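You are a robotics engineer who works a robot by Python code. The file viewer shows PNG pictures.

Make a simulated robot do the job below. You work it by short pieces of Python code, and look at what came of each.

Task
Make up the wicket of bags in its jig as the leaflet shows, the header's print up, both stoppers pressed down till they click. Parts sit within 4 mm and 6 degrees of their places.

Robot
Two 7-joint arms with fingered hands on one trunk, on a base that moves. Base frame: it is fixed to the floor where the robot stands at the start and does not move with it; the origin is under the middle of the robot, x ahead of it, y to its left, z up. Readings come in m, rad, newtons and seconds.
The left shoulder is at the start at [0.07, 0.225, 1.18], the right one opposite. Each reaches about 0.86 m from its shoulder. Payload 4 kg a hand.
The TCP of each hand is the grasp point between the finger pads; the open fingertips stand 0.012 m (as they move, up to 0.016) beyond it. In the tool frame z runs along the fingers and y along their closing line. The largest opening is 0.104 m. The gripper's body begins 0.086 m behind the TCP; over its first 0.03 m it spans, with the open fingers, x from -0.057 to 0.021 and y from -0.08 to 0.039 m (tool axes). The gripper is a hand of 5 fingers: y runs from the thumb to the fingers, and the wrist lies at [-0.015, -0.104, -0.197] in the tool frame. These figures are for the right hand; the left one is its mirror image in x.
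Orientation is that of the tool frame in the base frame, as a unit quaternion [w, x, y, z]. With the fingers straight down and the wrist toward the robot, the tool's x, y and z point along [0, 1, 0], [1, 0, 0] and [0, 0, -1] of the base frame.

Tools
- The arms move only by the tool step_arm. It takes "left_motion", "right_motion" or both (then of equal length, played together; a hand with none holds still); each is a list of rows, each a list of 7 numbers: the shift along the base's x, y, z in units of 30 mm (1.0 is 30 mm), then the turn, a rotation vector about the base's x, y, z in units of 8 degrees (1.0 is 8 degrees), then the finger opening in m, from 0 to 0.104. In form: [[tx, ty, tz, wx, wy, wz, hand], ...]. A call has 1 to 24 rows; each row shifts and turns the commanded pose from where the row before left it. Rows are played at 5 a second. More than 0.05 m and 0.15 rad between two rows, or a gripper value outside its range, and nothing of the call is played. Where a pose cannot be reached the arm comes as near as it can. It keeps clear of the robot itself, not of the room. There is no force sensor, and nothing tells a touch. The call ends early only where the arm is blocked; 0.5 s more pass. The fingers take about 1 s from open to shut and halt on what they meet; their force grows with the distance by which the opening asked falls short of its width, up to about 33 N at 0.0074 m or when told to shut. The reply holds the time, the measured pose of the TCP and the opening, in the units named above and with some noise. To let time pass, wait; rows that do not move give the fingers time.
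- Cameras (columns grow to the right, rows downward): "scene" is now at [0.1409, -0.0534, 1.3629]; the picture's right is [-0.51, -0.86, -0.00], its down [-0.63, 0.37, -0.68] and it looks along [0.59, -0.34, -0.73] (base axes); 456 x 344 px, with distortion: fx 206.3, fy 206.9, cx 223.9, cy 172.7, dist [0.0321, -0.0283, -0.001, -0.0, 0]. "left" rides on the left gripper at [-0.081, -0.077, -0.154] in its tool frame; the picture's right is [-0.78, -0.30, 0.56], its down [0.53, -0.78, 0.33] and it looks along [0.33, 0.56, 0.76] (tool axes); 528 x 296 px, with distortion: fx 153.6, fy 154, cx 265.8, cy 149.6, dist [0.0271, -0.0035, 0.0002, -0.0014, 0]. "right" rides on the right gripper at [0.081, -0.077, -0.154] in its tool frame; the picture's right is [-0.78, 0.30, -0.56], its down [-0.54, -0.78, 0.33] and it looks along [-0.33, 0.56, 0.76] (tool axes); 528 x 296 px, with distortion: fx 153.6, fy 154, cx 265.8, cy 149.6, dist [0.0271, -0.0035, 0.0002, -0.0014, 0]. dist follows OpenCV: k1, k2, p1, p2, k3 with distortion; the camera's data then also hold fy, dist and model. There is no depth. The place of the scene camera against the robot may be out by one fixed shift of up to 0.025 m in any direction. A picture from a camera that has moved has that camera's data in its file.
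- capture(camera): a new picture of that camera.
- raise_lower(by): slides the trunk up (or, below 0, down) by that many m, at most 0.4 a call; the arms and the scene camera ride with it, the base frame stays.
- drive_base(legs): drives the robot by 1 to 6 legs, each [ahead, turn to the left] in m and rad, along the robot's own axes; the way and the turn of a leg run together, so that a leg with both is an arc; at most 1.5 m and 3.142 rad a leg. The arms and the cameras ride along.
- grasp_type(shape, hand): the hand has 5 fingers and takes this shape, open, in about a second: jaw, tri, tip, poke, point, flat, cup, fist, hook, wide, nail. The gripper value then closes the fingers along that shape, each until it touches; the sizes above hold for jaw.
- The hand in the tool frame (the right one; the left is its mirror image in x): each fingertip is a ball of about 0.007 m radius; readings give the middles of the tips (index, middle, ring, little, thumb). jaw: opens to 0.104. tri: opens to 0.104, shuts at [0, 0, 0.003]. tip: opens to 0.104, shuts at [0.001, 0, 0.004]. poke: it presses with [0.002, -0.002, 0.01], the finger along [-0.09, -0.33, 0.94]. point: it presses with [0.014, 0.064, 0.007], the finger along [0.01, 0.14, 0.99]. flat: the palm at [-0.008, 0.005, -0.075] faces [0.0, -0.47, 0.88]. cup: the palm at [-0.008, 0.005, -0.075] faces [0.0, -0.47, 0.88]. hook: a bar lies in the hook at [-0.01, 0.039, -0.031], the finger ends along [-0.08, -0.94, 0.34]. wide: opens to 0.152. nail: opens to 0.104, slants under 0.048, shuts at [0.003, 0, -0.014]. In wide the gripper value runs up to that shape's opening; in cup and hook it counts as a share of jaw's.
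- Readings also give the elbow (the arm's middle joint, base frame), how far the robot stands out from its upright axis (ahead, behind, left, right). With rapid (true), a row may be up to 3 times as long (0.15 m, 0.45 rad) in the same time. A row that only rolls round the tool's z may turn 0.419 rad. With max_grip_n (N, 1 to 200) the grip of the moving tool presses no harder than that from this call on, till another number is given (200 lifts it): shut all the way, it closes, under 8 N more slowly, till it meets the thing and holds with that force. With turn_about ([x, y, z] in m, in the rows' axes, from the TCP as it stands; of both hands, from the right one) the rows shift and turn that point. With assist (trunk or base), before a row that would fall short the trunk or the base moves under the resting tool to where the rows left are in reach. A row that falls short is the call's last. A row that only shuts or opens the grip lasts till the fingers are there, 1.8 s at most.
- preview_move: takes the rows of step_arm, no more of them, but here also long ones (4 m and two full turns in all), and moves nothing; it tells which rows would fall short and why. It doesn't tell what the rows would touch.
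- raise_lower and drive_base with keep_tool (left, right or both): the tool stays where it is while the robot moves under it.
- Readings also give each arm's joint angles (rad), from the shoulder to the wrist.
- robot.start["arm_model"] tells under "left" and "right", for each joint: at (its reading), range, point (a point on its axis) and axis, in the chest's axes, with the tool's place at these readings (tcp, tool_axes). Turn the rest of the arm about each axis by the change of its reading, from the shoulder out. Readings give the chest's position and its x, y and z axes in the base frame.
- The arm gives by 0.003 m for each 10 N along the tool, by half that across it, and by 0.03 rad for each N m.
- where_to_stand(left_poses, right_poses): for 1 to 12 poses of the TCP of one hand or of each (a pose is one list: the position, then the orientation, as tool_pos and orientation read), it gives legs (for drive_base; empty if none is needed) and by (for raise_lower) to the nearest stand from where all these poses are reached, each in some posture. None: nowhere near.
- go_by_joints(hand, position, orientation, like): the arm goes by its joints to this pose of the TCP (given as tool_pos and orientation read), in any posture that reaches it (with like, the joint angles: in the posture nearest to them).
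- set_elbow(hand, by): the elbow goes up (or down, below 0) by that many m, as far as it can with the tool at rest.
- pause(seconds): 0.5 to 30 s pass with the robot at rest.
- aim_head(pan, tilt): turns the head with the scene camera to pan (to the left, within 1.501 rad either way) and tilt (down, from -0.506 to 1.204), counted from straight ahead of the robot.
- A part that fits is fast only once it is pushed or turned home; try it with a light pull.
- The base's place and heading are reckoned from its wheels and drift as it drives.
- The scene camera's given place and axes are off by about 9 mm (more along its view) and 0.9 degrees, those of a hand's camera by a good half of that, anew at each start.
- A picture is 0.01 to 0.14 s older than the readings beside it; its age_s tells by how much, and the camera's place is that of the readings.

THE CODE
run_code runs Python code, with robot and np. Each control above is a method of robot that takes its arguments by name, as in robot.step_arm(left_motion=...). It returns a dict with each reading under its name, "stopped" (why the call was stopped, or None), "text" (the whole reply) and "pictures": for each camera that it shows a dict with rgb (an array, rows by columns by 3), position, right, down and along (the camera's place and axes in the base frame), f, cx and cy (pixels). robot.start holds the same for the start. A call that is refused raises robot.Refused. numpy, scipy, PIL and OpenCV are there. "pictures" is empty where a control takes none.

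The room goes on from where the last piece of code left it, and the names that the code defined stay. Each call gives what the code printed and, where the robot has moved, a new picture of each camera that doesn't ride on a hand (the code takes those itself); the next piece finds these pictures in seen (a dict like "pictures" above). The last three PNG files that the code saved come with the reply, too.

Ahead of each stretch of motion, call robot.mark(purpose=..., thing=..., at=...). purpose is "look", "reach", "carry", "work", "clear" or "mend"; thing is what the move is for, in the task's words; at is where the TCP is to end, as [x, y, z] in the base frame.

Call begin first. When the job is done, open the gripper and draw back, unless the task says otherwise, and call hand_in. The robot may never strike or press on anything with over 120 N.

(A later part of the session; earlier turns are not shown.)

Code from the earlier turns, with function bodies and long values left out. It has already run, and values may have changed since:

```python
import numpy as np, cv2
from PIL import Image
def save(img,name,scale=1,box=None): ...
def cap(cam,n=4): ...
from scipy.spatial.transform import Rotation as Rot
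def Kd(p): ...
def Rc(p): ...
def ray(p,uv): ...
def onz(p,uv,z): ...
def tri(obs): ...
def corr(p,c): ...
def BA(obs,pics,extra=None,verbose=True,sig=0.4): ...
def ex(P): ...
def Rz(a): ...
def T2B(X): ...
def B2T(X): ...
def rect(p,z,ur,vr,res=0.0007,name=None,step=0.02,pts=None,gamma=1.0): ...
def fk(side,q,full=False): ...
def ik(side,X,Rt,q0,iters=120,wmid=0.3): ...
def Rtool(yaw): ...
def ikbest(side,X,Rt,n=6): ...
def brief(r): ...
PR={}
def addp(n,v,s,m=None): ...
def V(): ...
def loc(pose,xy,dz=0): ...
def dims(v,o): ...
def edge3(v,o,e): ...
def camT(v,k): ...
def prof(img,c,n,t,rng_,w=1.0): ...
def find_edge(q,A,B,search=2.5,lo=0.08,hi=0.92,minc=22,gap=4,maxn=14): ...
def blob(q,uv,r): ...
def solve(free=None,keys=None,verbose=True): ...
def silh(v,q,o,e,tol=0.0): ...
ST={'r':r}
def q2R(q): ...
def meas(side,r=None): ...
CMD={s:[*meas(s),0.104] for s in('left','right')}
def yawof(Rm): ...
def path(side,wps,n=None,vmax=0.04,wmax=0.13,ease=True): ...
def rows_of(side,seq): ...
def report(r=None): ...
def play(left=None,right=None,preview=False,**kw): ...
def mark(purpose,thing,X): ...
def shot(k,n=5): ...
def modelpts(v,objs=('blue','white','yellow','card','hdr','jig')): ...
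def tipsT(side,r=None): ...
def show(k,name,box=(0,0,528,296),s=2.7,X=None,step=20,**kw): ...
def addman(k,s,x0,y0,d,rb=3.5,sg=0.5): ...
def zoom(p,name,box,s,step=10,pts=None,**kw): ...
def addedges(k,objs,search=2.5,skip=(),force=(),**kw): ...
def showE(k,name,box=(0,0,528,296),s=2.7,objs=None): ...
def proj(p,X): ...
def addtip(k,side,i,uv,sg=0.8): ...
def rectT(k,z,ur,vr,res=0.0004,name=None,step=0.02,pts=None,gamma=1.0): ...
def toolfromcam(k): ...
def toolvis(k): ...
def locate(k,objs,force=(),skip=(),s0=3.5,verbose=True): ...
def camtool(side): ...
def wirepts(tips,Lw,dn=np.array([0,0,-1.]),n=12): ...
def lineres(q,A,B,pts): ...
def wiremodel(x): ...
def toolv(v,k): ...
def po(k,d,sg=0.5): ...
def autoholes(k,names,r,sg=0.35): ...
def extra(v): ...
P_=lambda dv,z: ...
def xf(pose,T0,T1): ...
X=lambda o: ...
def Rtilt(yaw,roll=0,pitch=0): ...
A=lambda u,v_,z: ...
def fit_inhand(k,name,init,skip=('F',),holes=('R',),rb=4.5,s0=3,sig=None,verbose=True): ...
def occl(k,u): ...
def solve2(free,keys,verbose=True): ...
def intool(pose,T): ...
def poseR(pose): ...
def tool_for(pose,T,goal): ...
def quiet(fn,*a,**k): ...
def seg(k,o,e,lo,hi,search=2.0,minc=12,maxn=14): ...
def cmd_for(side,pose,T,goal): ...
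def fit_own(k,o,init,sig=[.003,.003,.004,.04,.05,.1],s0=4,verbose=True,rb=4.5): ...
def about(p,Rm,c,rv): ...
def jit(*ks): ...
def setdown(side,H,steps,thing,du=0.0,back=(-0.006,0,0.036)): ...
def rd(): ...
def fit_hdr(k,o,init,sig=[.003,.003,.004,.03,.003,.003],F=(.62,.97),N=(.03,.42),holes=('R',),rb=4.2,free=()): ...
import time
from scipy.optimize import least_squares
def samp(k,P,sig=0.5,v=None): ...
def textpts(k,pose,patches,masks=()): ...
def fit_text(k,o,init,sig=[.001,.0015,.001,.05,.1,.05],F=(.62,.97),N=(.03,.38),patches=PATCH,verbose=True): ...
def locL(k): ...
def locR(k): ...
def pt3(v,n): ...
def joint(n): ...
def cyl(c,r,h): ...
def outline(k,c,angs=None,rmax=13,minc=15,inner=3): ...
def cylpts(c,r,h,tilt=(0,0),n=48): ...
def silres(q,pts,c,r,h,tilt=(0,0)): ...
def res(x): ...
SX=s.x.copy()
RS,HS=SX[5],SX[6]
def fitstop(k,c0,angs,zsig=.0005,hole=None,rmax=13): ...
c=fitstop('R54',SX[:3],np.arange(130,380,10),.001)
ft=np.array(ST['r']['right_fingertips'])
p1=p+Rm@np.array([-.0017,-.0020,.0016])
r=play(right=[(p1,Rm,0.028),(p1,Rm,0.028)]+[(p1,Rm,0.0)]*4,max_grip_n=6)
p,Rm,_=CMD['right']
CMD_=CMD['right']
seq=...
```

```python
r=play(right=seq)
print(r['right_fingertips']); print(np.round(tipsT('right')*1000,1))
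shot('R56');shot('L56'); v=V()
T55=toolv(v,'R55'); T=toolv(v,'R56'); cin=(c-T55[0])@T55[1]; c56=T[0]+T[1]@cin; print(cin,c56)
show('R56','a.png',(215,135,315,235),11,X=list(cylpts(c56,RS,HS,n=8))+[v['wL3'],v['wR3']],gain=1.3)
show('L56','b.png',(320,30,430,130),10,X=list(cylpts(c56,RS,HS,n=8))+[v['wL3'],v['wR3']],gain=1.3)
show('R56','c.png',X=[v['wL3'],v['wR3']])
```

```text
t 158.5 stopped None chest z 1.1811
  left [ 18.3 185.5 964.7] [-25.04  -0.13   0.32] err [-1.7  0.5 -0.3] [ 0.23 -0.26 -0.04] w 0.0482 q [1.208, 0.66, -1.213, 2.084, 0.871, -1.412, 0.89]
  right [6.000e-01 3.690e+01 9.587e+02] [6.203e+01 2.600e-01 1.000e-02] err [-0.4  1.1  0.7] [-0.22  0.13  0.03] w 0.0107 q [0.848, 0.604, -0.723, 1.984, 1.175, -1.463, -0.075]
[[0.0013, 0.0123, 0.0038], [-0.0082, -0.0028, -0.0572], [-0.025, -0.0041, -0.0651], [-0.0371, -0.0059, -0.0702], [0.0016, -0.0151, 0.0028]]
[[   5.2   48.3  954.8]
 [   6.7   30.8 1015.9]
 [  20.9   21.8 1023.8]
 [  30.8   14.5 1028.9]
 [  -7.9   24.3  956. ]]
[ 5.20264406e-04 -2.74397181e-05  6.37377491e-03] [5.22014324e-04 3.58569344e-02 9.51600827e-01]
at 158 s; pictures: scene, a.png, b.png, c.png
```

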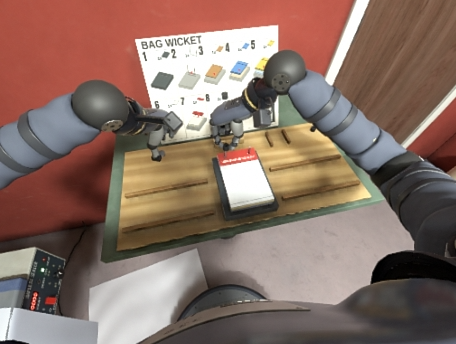

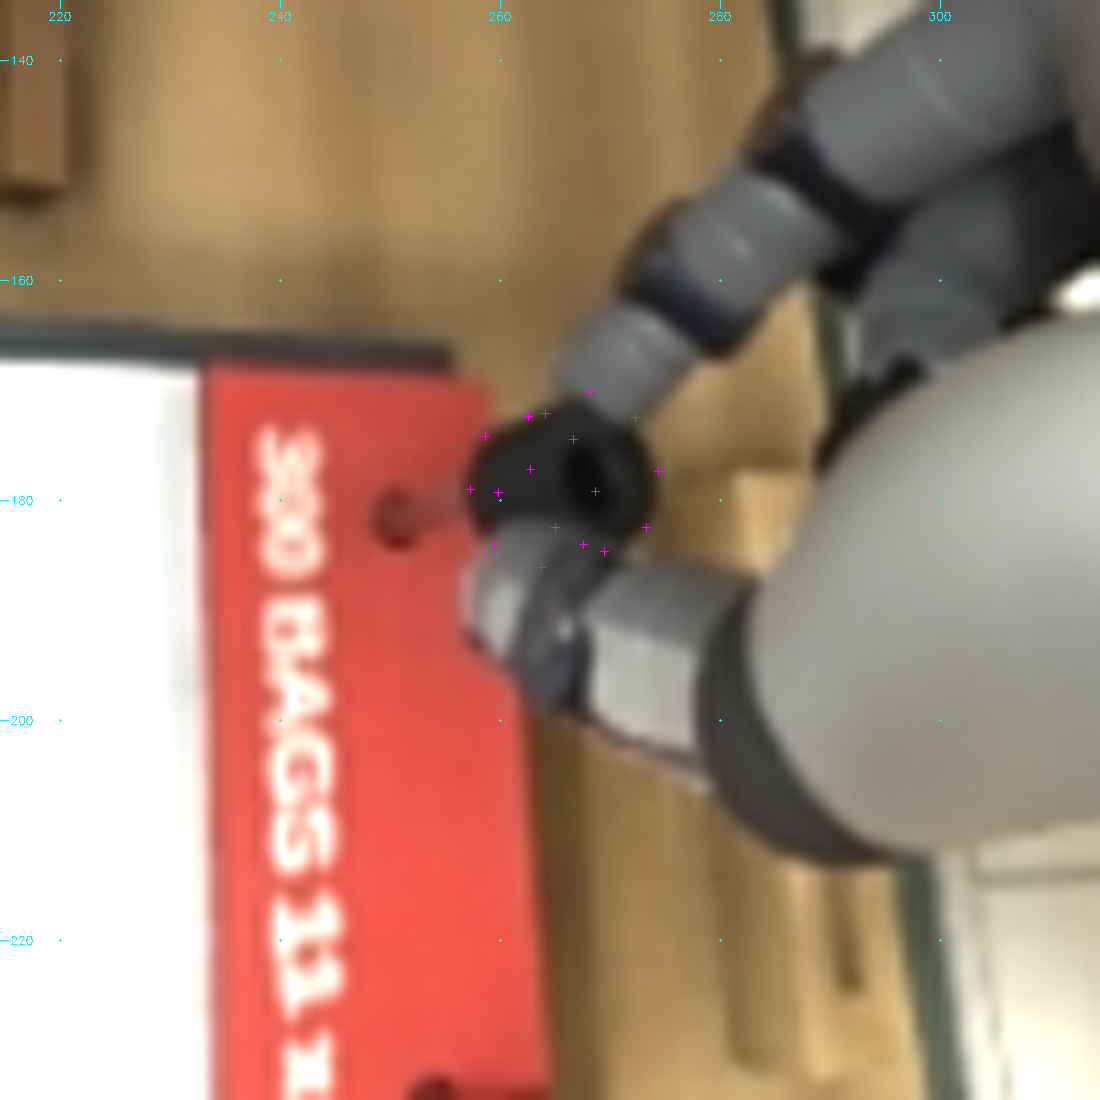

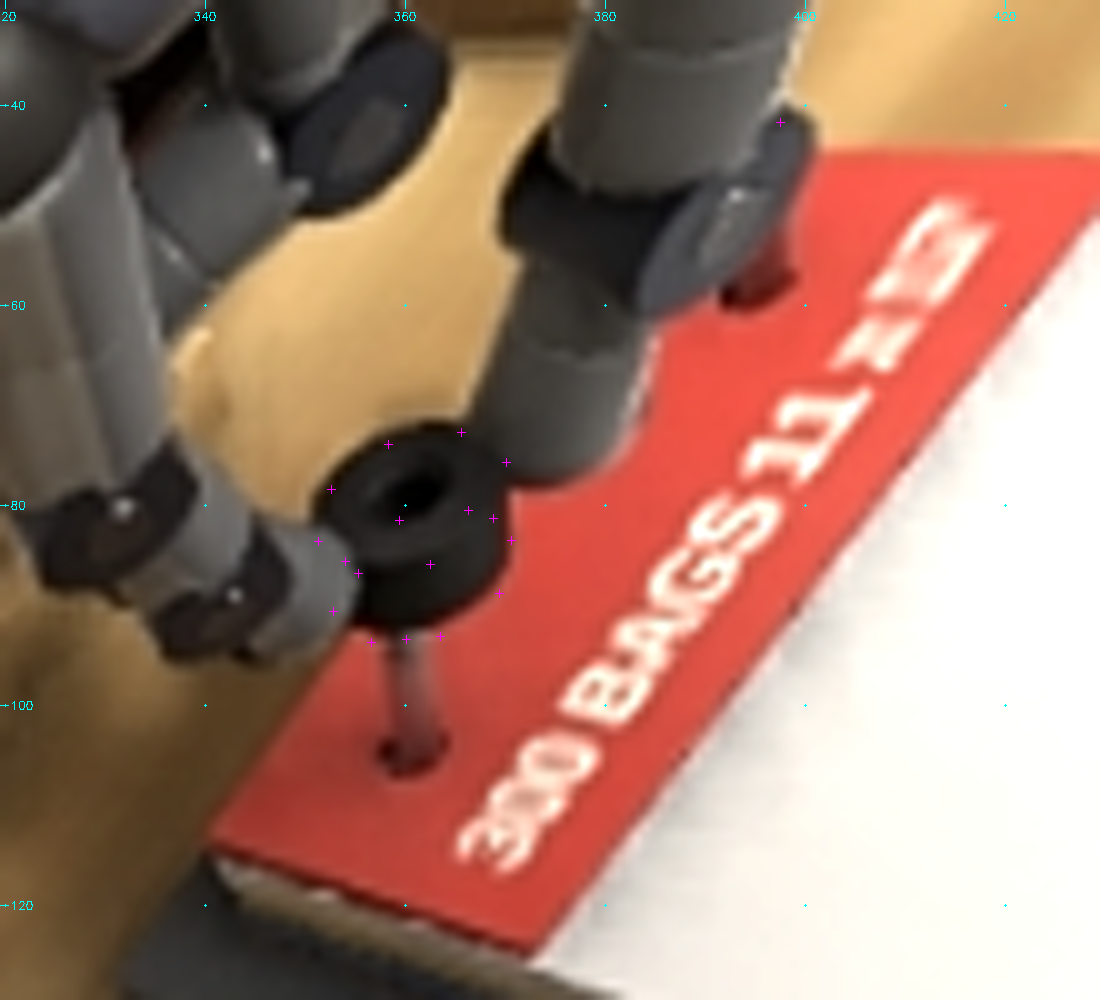

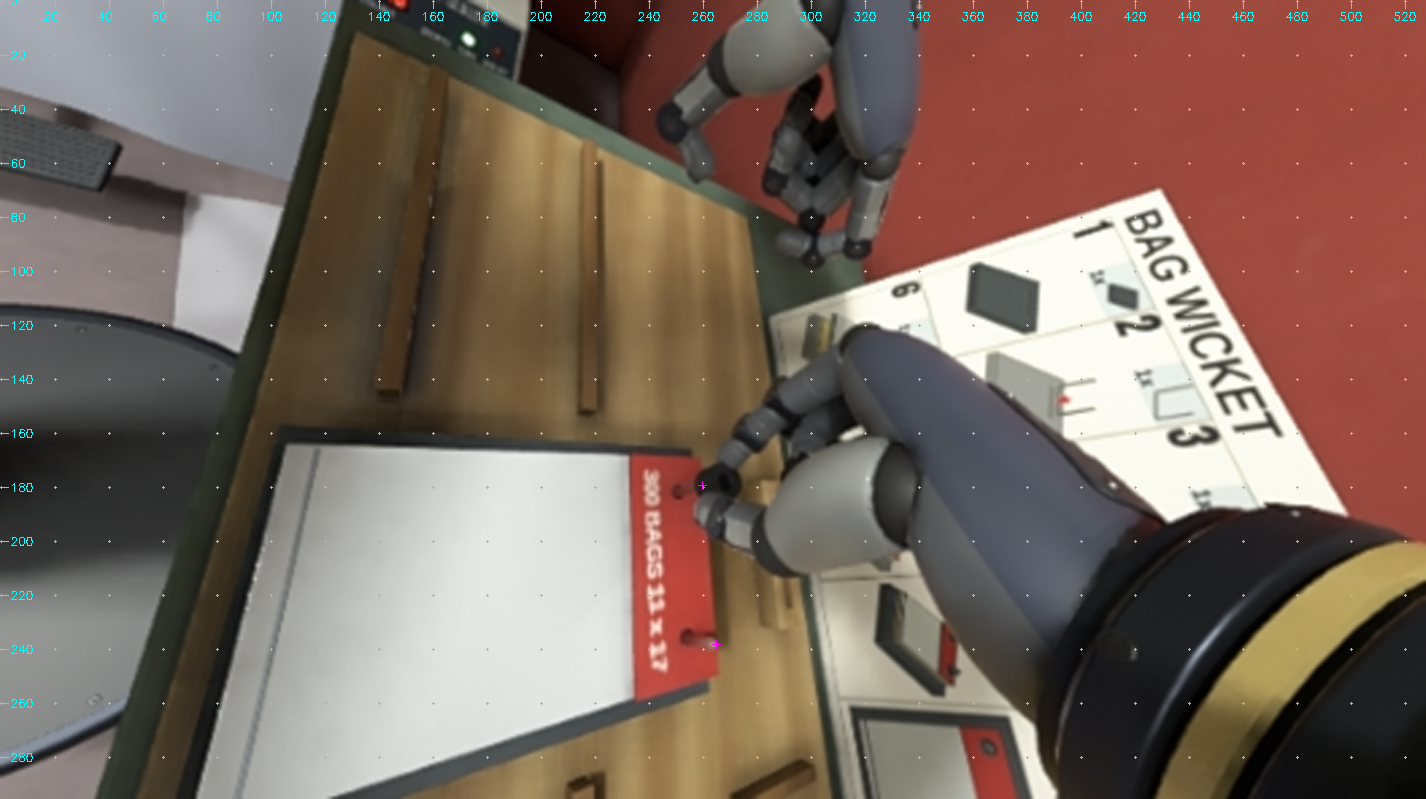

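```python
addp('hdr@j',[.0025,.0025,.9095,.005,0,0],[.003,.003,.003,.05,.005,.005])
for k in('L54','L56','R56'): PR['j'+k][2][:]=[.0015]*3+[.002]*3
for it in range(3):
    s_=3 if it==0 else 1.25
    for k in('L54','L56'):
        seg(k,'jig','L',.05,.95,s_); seg(k,'hdr@j','N',.05,.95,s_); seg(k,'hdr@j','L',.1,.9,min(s_,1.5))
    seg('L54','hdr@j','F',.05,.95,s_); seg('L54','hdr@j','R',.4,.95,s_); seg('L56','hdr@j','R',.5,.95,s_); seg('L56','hdr@j','F',.02,.15,s_,maxn=4)
    seg('L54','jig','F',.02,.1,s_,maxn=3);seg('L56','jig','F',.02,.1,s_,maxn=3)
    seg('R56','hdr@j','N',.05,.95,s_); seg('R56','hdr@j','F',.45,.75,s_); seg('R56','hdr@j','L',.1,.9,s_); seg('R56','hdr@j','R',.1,.9,s_)
    seg('R56','jig','L',.05,.95,s_); seg('R56','jig','R',.5,.95,s_); seg('R56','jig','N',.05,.6,s_)
    solve2(['hdr@j','jL54','jL56','jR56'],['L54','L56','R56'],it==2)
showE('L54','a.png',(320,30,450,150),8); showE('R56','b.png',(90,140,290,296),6)
```

```text
L54 jigL:-0.1/0.3 hdr@jN:-0.2/0.1 hdr@jL:0.0/0.1 hdr@jF:-0.2/0.1 hdr@jR:0.1/0.2 jigF:-0.6/0.0
R56 hdr@jN:-0.2/0.1 hdr@jF:-0.5/0.0 hdr@jL:0.2/0.2 hdr@jR:0.1/0.1 jigL:0.0/0.2 jigR:0.1/0.1 jigN:-0.1/0.1
L56 jigL:-0.1/0.3 hdr@jN:-0.1/0.1 hdr@jL:0.0/0.2 hdr@jR:0.1/0.2 hdr@jF:-0.2/0.0 jigF:-0.7/0.0
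hdr@j [  1.2   3.4 909.2  13.7  14.  -41.4] +- [ 0.4  0.2  0.7  3.6  5.5 11.8]
cost 36.3 n 193
at 158 s; pictures: a.png, b.png
```

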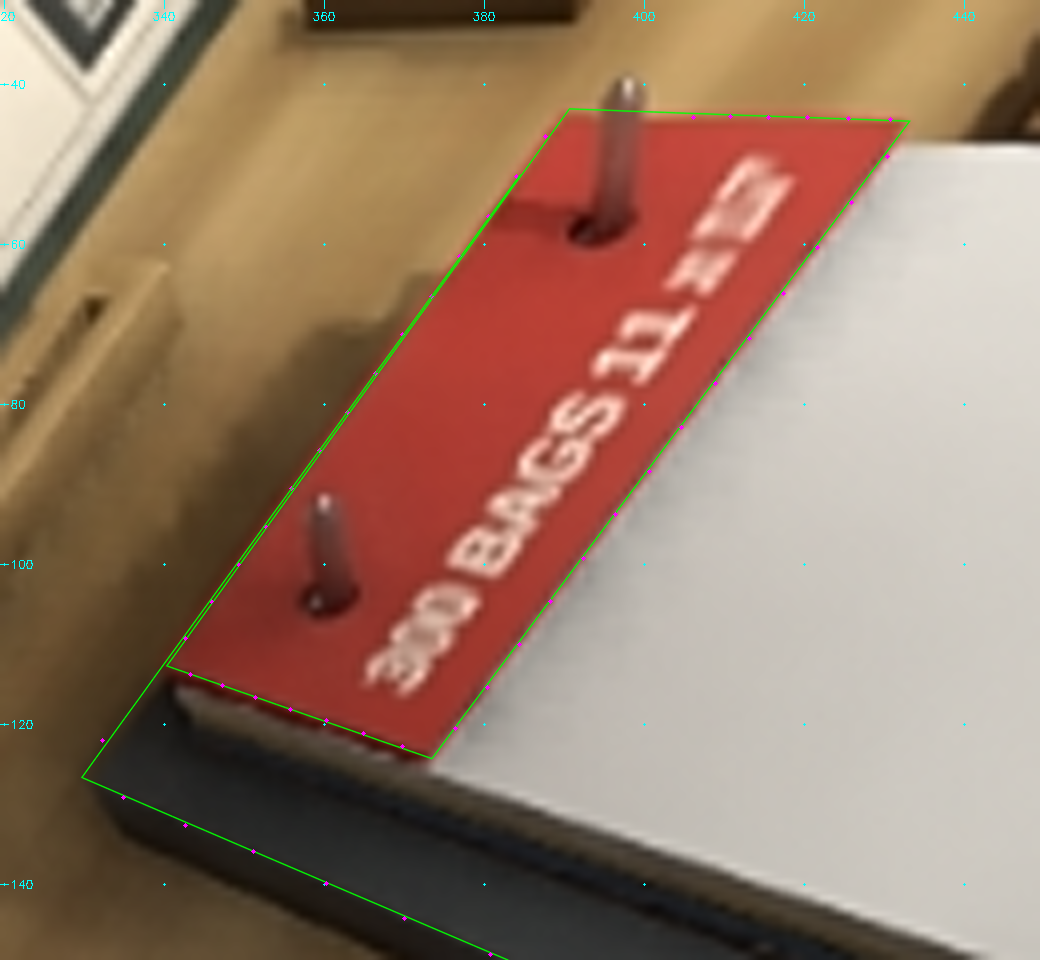

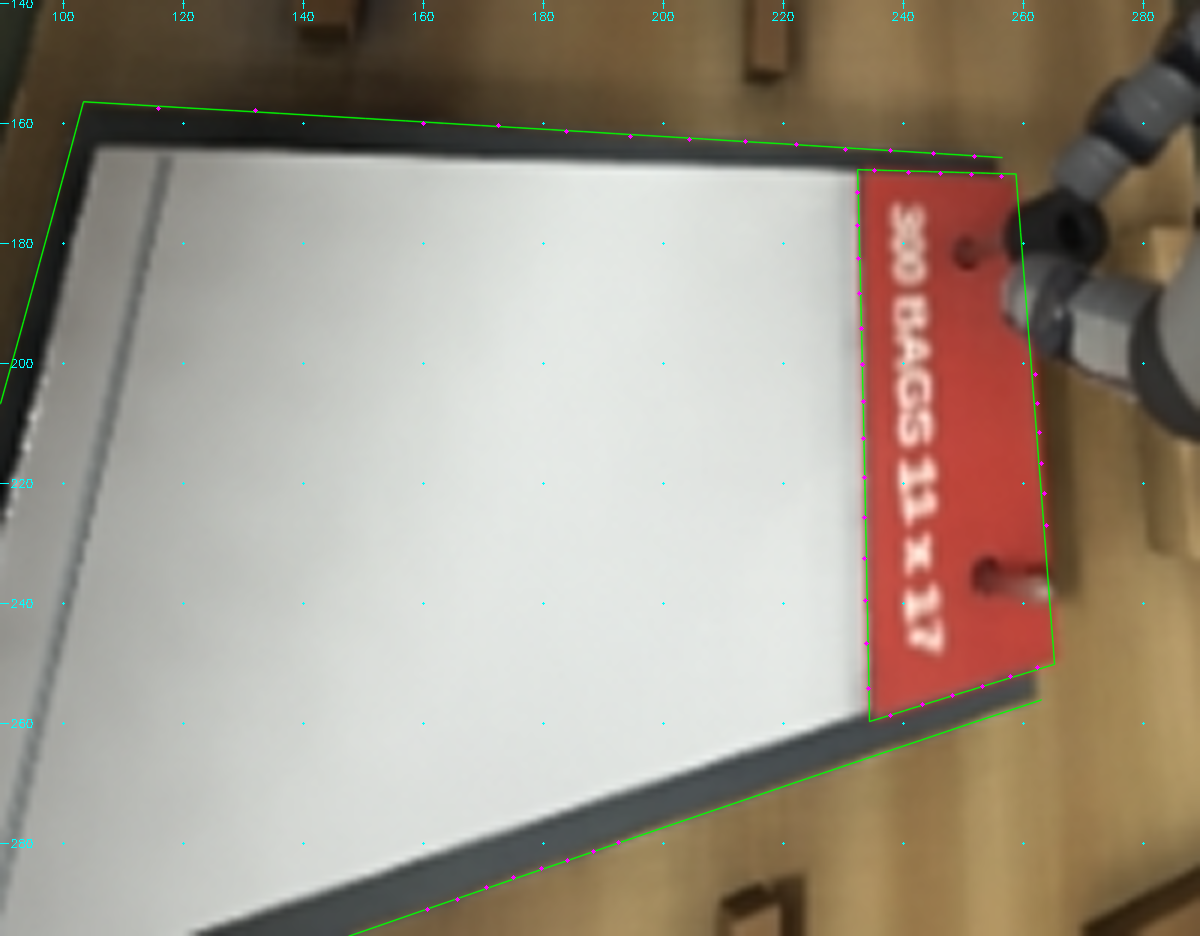

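```python
v=V()
show('L54','a.png',(350,84,372,110),40,X=[v['wL3']],gain=1.6)
show('R56','b.png',(245,166,277,190),36,X=[v['wL3']],gain=2.2)
show('L56','c.png',(346,68,374,110),24,X=[v['wL3']],gain=2.2)
```

```text
at 158 s; pictures: a.png, b.png, c.png
```

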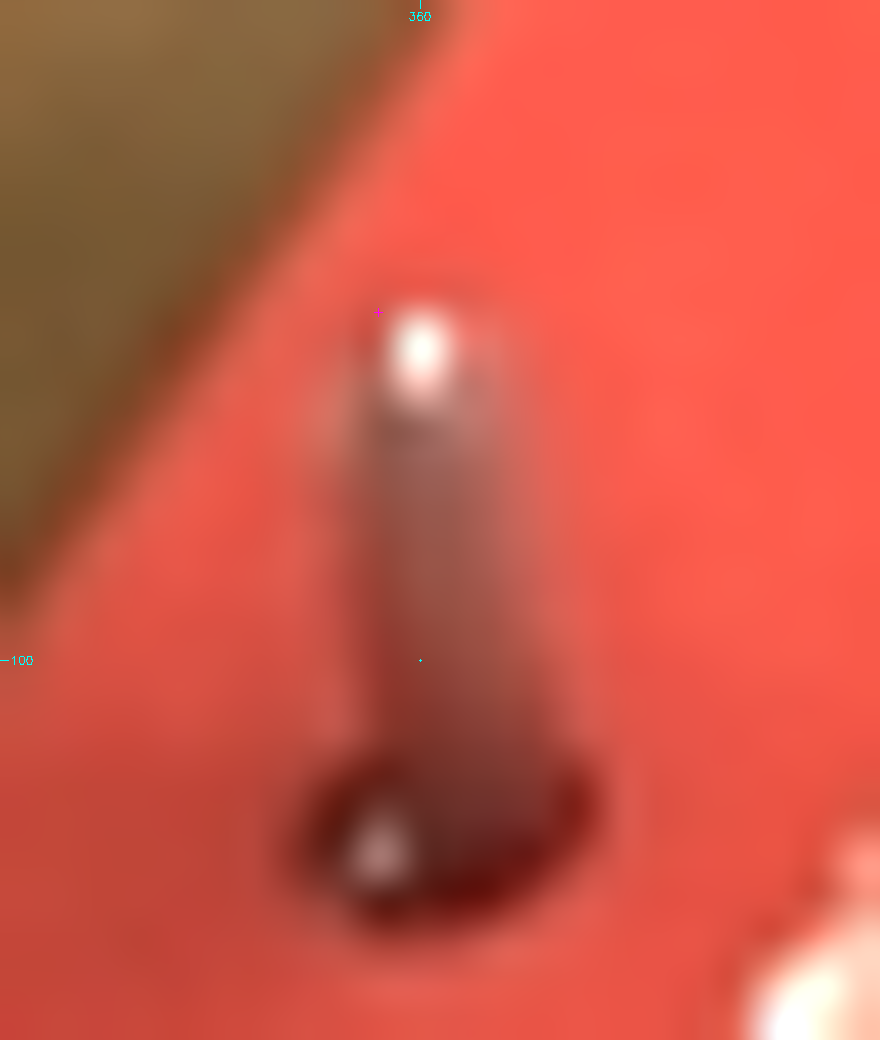

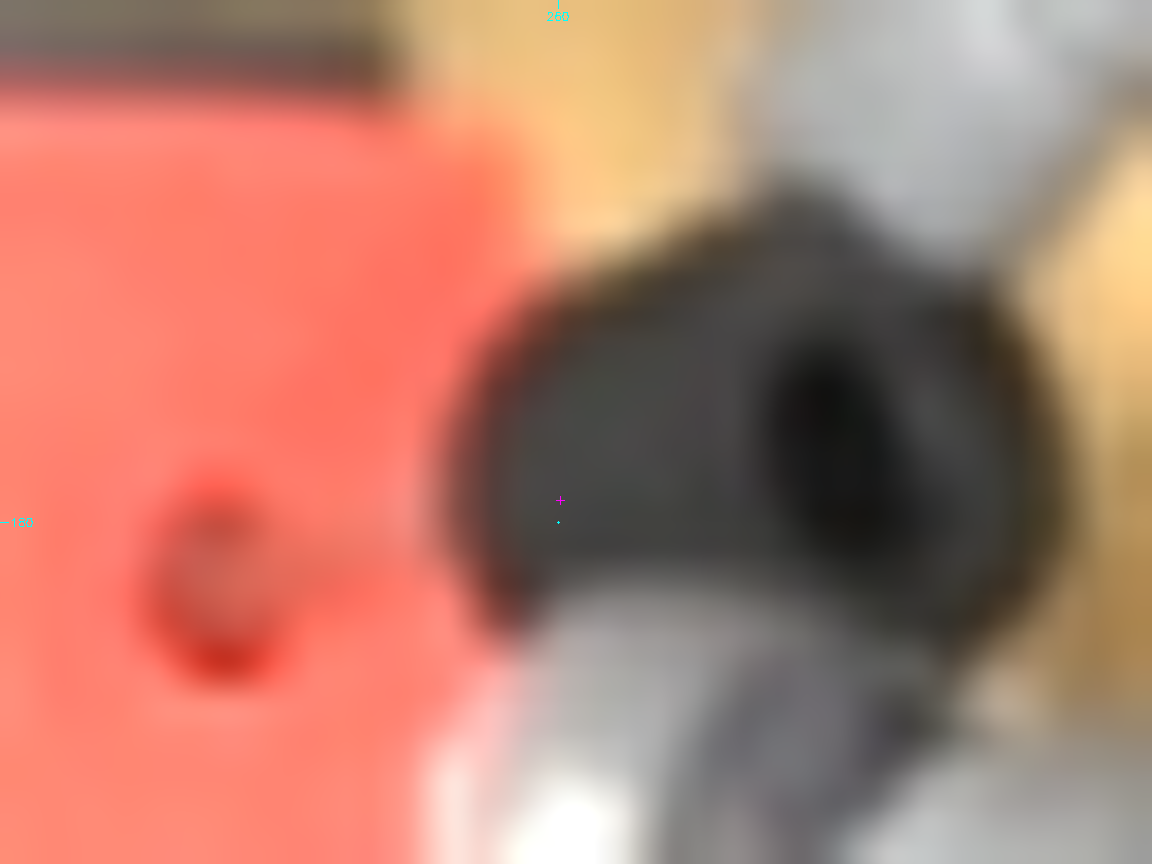

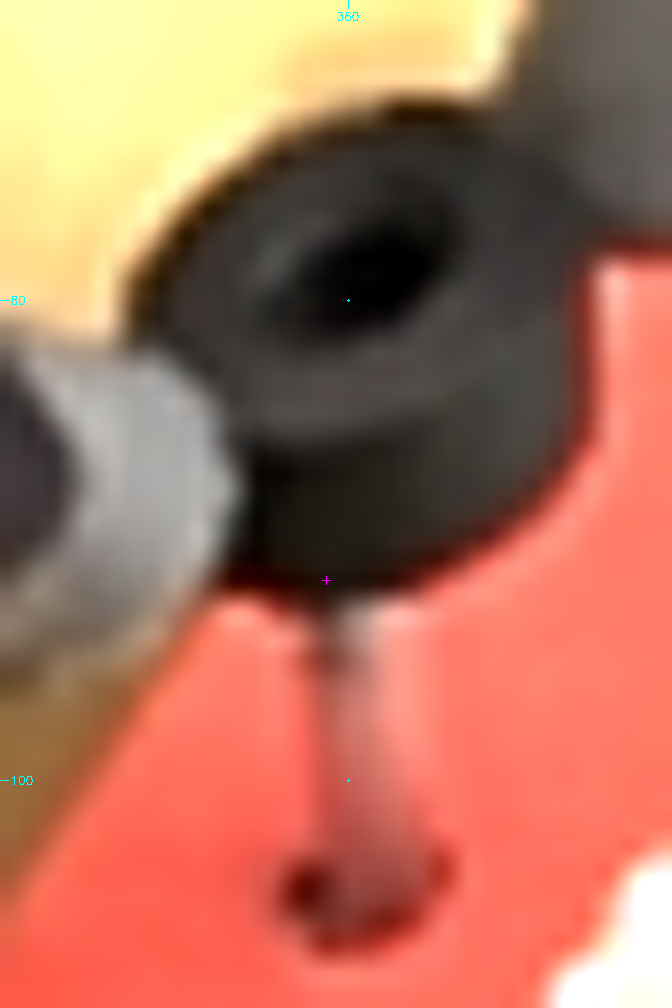

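```python
v=V(); qR=camT(v,'R56'); qL=camT(v,'L56'); q4=camT(v,'L54')
def axres(q,xy,uv):
    P=proj(q,[[xy[0],xy[1],z] for z in (.905,.945)]); d=P[1]-P[0]; d/=np.linalg.norm(d); e=np.atleast_2d(uv)-P[0]
    return e[:,0]*d[1]-e[:,1]*d[0]
s=least_squares(lambda x:np.r_[axres(q4,x,[(360.1,93.5),(360.7,98),(361.3,102.5)]),axres(qL,x,[(360.5,95),(361.3,102.5)]),axres(qR,x,[(251,181.4),(255,180.6)])],[.002,.037],x_scale=.001)
WL=s.x; print('leg',WL*1000,np.round(s.fun,2))
def fit2(kR,kL,cR,cL,aR,aL,c0,tsig=.08,rL=15):
    v=V(); qR=camT(v,kR); qL=camT(v,kL)
    oR=outline(kR,cR,aR,rmax=12,minc=8); oL=outline(kL,cL,aL,rmax=rL,minc=8,inner=5)
    def res(x): return np.r_[silres(qR,oR,x[:3],RS,HS,x[3:5])/.25,silres(qL,oL,x[:3],RS,HS,x[3:5])/.25,x[3:5]/tsig]
    s=least_squares(res,np.r_[c0,0,0],x_scale=[.001]*3+[.05]*2,loss='soft_l1')
    ax=Rot.from_rotvec([*s.x[3:5],0]).apply([0,0,1]); T=toolv(v,kR)
    print('stopper',np.round(s.x[:3]*1000,1),'tilt deg',np.round(np.degrees(s.x[3:5]),1),'+-',np.round(np.degrees(np.sqrt(np.diag(np.linalg.inv(s.jac.T@s.jac)))[3:]),1),'bottom',np.round((s.x[:3]-ax*HS/2)*1000,1),'rms',round(s.fun.std(),2),len(oR),len(oL),'tool',np.round(T[0]*1000,1),'in tool',np.round((s.x[:3]-T[0])@T[1]*1000,1))
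    for k,q,o,nm in((kR,qR,oR,'a.png'),(kL,qL,oL,'b.png')):
        u=proj(q,s.x[:3])[0]; box=(int(u[0])-16,int(u[1])-16,int(u[0])+16,int(u[1])+16); zoom(q,nm,box,22,20,o,gain=2); im=np.array(Image.open(nm))
        P=proj(q,cylpts(s.x[:3],RS,HS,s.x[3:5]))
        for part in(P[:48],P[48:]): cv2.polylines(im,[np.round(((part-box[:2]+.5)*22-.5)*8).astype(np.int32)],True,(0,255,0),1,cv2.LINE_AA,3)
        Image.fromarray(im).save(nm)
    return s.x
x56=fit2('R56','L56',(265.5,178),(360.5,82),np.r_[np.arange(140,265,10),np.arange(-30,35,10)],np.r_[np.arange(-165,-70,10),np.arange(-10,125,10)],c56)
```

```text
leg [ 0.62297775 38.07718627] [-0.11  0.01  0.13 -0.2   0.19  0.26 -0.25]
stopper [1.000e-01 3.570e+01 9.501e+02] tilt deg [-2.3  1.9] +- [2.1 2.1] bottom [-1.000e-01  3.550e+01  9.439e+02] rms 0.81 20 24 tool [7.000e-01 3.590e+01 9.578e+02] in tool [ 0.4 -0.3  7.7]
at 158 s; pictures: a.png, b.png
```

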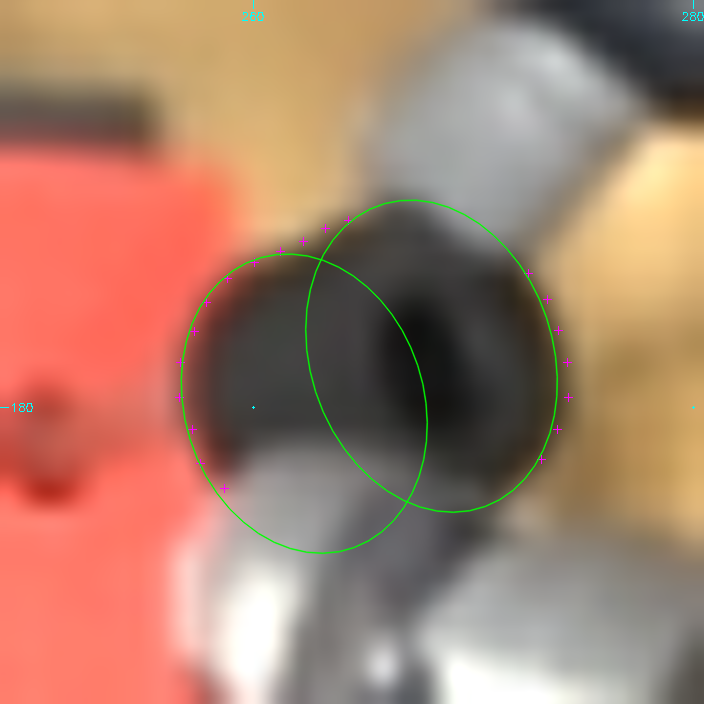

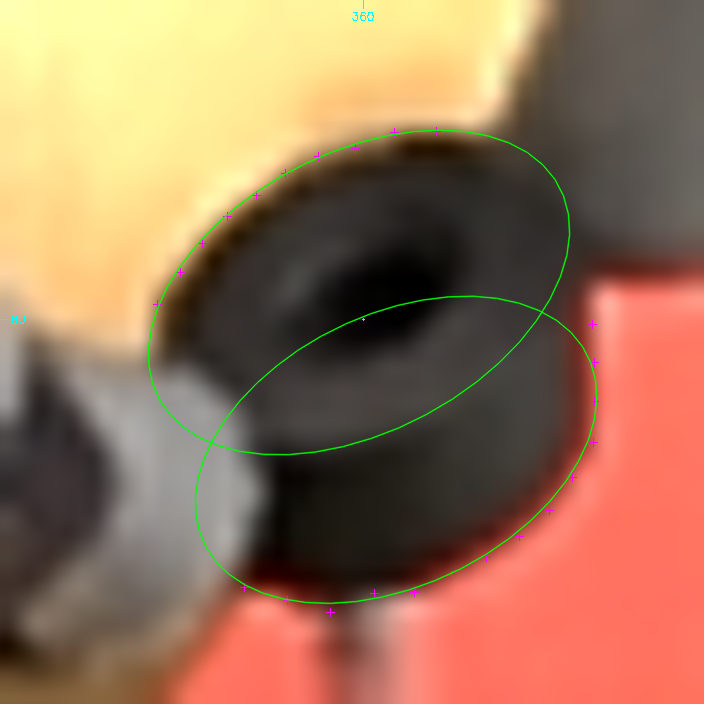

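```python
p,Rm,_=CMD['right']
r=play(right=[(p+[.0007,.0025,-.002],Rm,0.0),(p+[.0007,.0025,-.0055],Rm,0.0)])
def locR2(k):
    PR['j'+k][2][:]=[.0015]*3+[.002]*3
    for it in range(2):
        s_=3 if it==0 else 1.25
        seg(k,'hdr@j','N',.05,.95,s_); seg(k,'hdr@j','F',.45,.75,s_); seg(k,'hdr@j','L',.1,.9,s_); seg(k,'hdr@j','R',.1,.9,s_)
        seg(k,'jig','L',.05,.95,s_); seg(k,'jig','R',.5,.95,s_); seg(k,'jig','N',.05,.6,s_)
        solve2(['j'+k],[k],it==1)
def locL2(k):
    PR['j'+k][2][:]=[.0015]*3+[.002]*3
    for it in range(2):
        s_=3 if it==0 else 1.25
        seg(k,'jig','L',.05,.95,s_); seg(k,'hdr@j','N',.05,.95,s_); seg(k,'hdr@j','L',.1,.9,min(s_,1.5)); seg(k,'hdr@j','R',.5,.95,s_); seg(k,'hdr@j','F',.02,.15,s_,maxn=4); seg(k,'jig','F',.02,.1,s_,maxn=3)
        solve2(['j'+k],[k],it==1)
shot('R57',3);shot('L57',3); locR2('R57'); locL2('L57'); v=V()
c0=x56[:3]+[.0007,.0025,-.0055]
x57=fit2('R57','L57',(265.5,178),proj(camT(v,'L57'),c0)[0],np.r_[np.arange(140,265,10),np.arange(-30,35,10)],np.r_[np.arange(-165,-70,10),np.arange(-10,70,10),110,120],c0)
print(WL)
```

```text
t 159.3 stopped None chest z 1.1811
  left [ 18.2 185.6 964.6] [-25.04  -0.03   0.36] err [-1.8  0.6 -0.4] [ 0.31 -0.18 -0.04] w 0.0482 q [1.206, 0.66, -1.213, 2.084, 0.871, -1.412, 0.89]
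  right [  2.3  39.5 954.1] [6.203e+01 2.600e-01 1.000e-02] err [0.6 1.2 1.6] [-0.22  0.13  0.03] w 0.0107 q [0.84, 0.599, -0.73, 1.979, 1.164, -1.452, -0.079]
R57 hdr@jN:-0.1/0.1 hdr@jF:-0.5/0.1 hdr@jL:0.3/0.1 hdr@jR:0.1/0.2 jigL:0.0/0.1 jigR:0.1/0.1 jigN:-0.1/0.1
cost 11.2 n 74
L57 jigL:0.0/0.2 hdr@jN:-0.1/0.0 hdr@jL:0.0/0.3 hdr@jR:0.1/0.2 hdr@jF:-0.2/0.0 jigF:-0.6/0.0
cost 8.2 n 53
stopper [8.000e-01 3.830e+01 9.453e+02] tilt deg [-1.6  0.7] +- [1.9 1.9] bottom [7.00e-01 3.81e+01 9.39e+02] rms 0.81 20 20 tool [  1.6  38.5 952.7] in tool [ 0.6 -0.5  7.4]
[0.00062298 0.03807719]
at 159 s; pictures: scene, a.png, b.png
```

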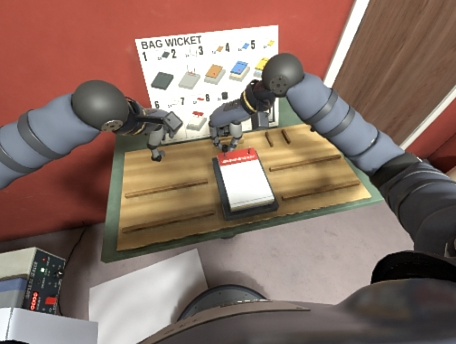

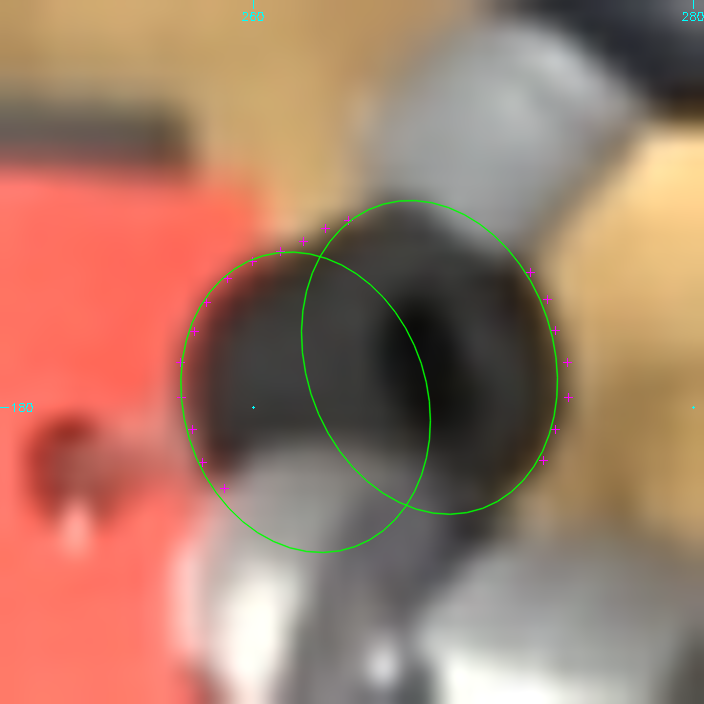

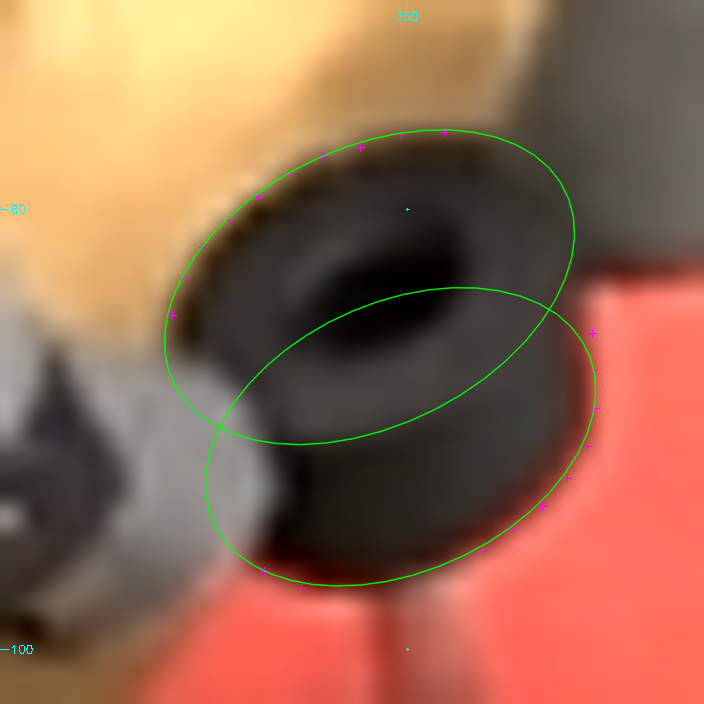

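```python
p,Rm,_=CMD['right']
r=play(right=[(p+[0,0,-z],Rm,0.0) for z in(.003,.007,.012,.017,.021)])
print(r['right_fingertips'])
shot('R58',3);shot('L58',3); locR2('R58'); locL2('L58'); v=V()
c0=x57[:3]+[0,0,-.021]
show('R58','a.png',(235,150,295,205),16,X=list(cylpts(c0,RS,HS,n=8)),gain=1.8)
show('L58','b.png',(330,65,395,125),16,X=list(cylpts(c0,RS,HS,n=8)),gain=1.8)
```

```text
t 160.8 stopped None chest z 1.1811
  left [ 18.3 185.7 964.6] [-25.04  -0.13   0.32] err [-1.7  0.7 -0.4] [ 0.23 -0.26 -0.04] w 0.0482 q [1.206, 0.66, -1.213, 2.084, 0.871, -1.412, 0.89]
  right [  1.9  38.1 931.5] [6.203e+01 2.600e-01 1.000e-02] err [ 0.2 -0.2 -0. ] [-0.22  0.13  0.03] w 0.0107 q [0.796, 0.607, -0.744, 1.969, 1.136, -1.408, -0.106]
[[0.0013, 0.0123, 0.0038], [-0.0082, -0.0028, -0.0572], [-0.025, -0.0041, -0.0651], [-0.0371, -0.0059, -0.0702], [0.0016, -0.0151, 0.0028]]
R58 hdr@jN:-0.2/0.1 hdr@jF:-0.5/0.3 hdr@jL:0.3/0.2 hdr@jR:0.1/0.2 jigL:-0.0/0.1 jigN:0.0/0.1
cost 9.6 n 70
L58 jigL:0.0/0.2 hdr@jN:-0.1/0.0 hdr@jL:0.2/0.6 hdr@jR:0.1/0.2 hdr@jF:-0.3/0.0 jigF:-0.8/0.0
cost 11.5 n 49
at 161 s; pictures: scene, a.png, b.png
```

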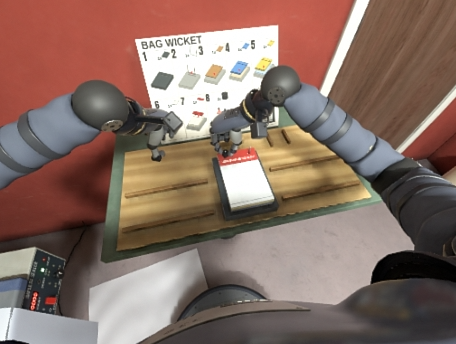

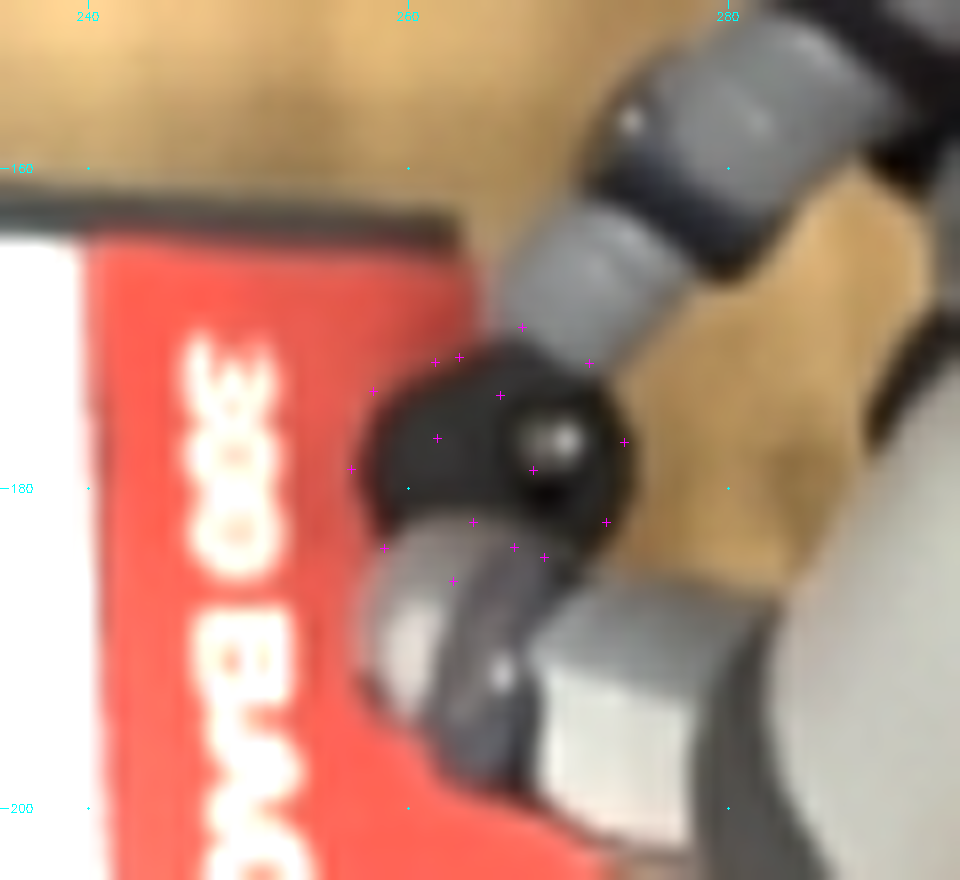

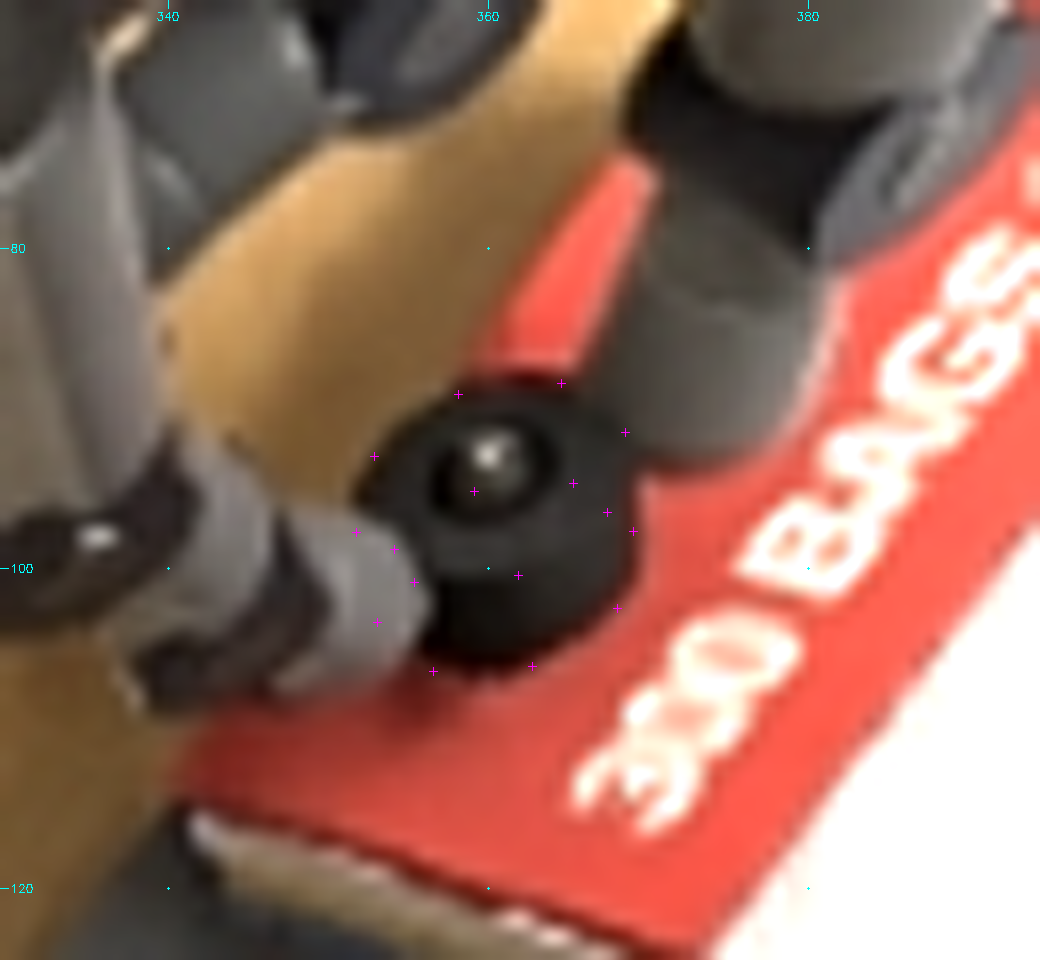

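```python
mark('work','stopper',A(.002,.038,.921))
p,Rm,_=CMD['right']; P58=p.copy()
r=play(right=[(p+[0,0,-z],Rm,0.0) for z in(.001,.003,.006,.009)],max_grip_n=16)
print(r['right_fingertips'])
shot('R59',3);shot('L59',3); locR2('R59'); locL2('L59'); v=V()
c0=np.r_[WL,.9092+HS/2]
show('R59','a.png',(235,150,295,205),16,X=list(cylpts(c0,RS,HS,n=8)),gain=1.8)
show('L59','b.png',(330,65,395,125),16,X=list(cylpts(c0,RS,HS,n=8)),gain=1.8)
```

```text
t 161.8 stopped None chest z 1.1811
  left [ 18.1 185.7 964.8] [-25.04  -0.13   0.32] err [-1.9  0.7 -0.2] [ 0.23 -0.26 -0.04] w 0.0482 q [1.206, 0.66, -1.213, 2.084, 0.871, -1.412, 0.89]
  right [  2.5  39.2 924.4] [6.203e+01 2.600e-01 1.000e-02] err [0.8 0.9 1.9] [-0.22  0.13  0.03] w 0.0103 q [0.782, 0.607, -0.75, 1.963, 1.124, -1.393, -0.113]
[[0.0013, 0.0123, 0.0038], [-0.0082, -0.002, -0.0591], [-0.0255, -0.005, -0.0642], [-0.0371, -0.0059, -0.0702], [0.001, -0.0137, 0.0031]]
R59 hdr@jN:-0.3/0.1 hdr@jF:-0.4/0.1 hdr@jL:0.3/0.2 hdr@jR:0.1/0.2 jigL:-0.1/0.2 jigN:-0.0/0.2
cost 10.2 n 71
L59 jigL:0.2/0.1 hdr@jN:-0.0/0.2 hdr@jL:-0.6/0.2 hdr@jR:-0.5/0.0
cost 11.7 n 43
at 162 s; pictures: scene, a.png, b.png
```

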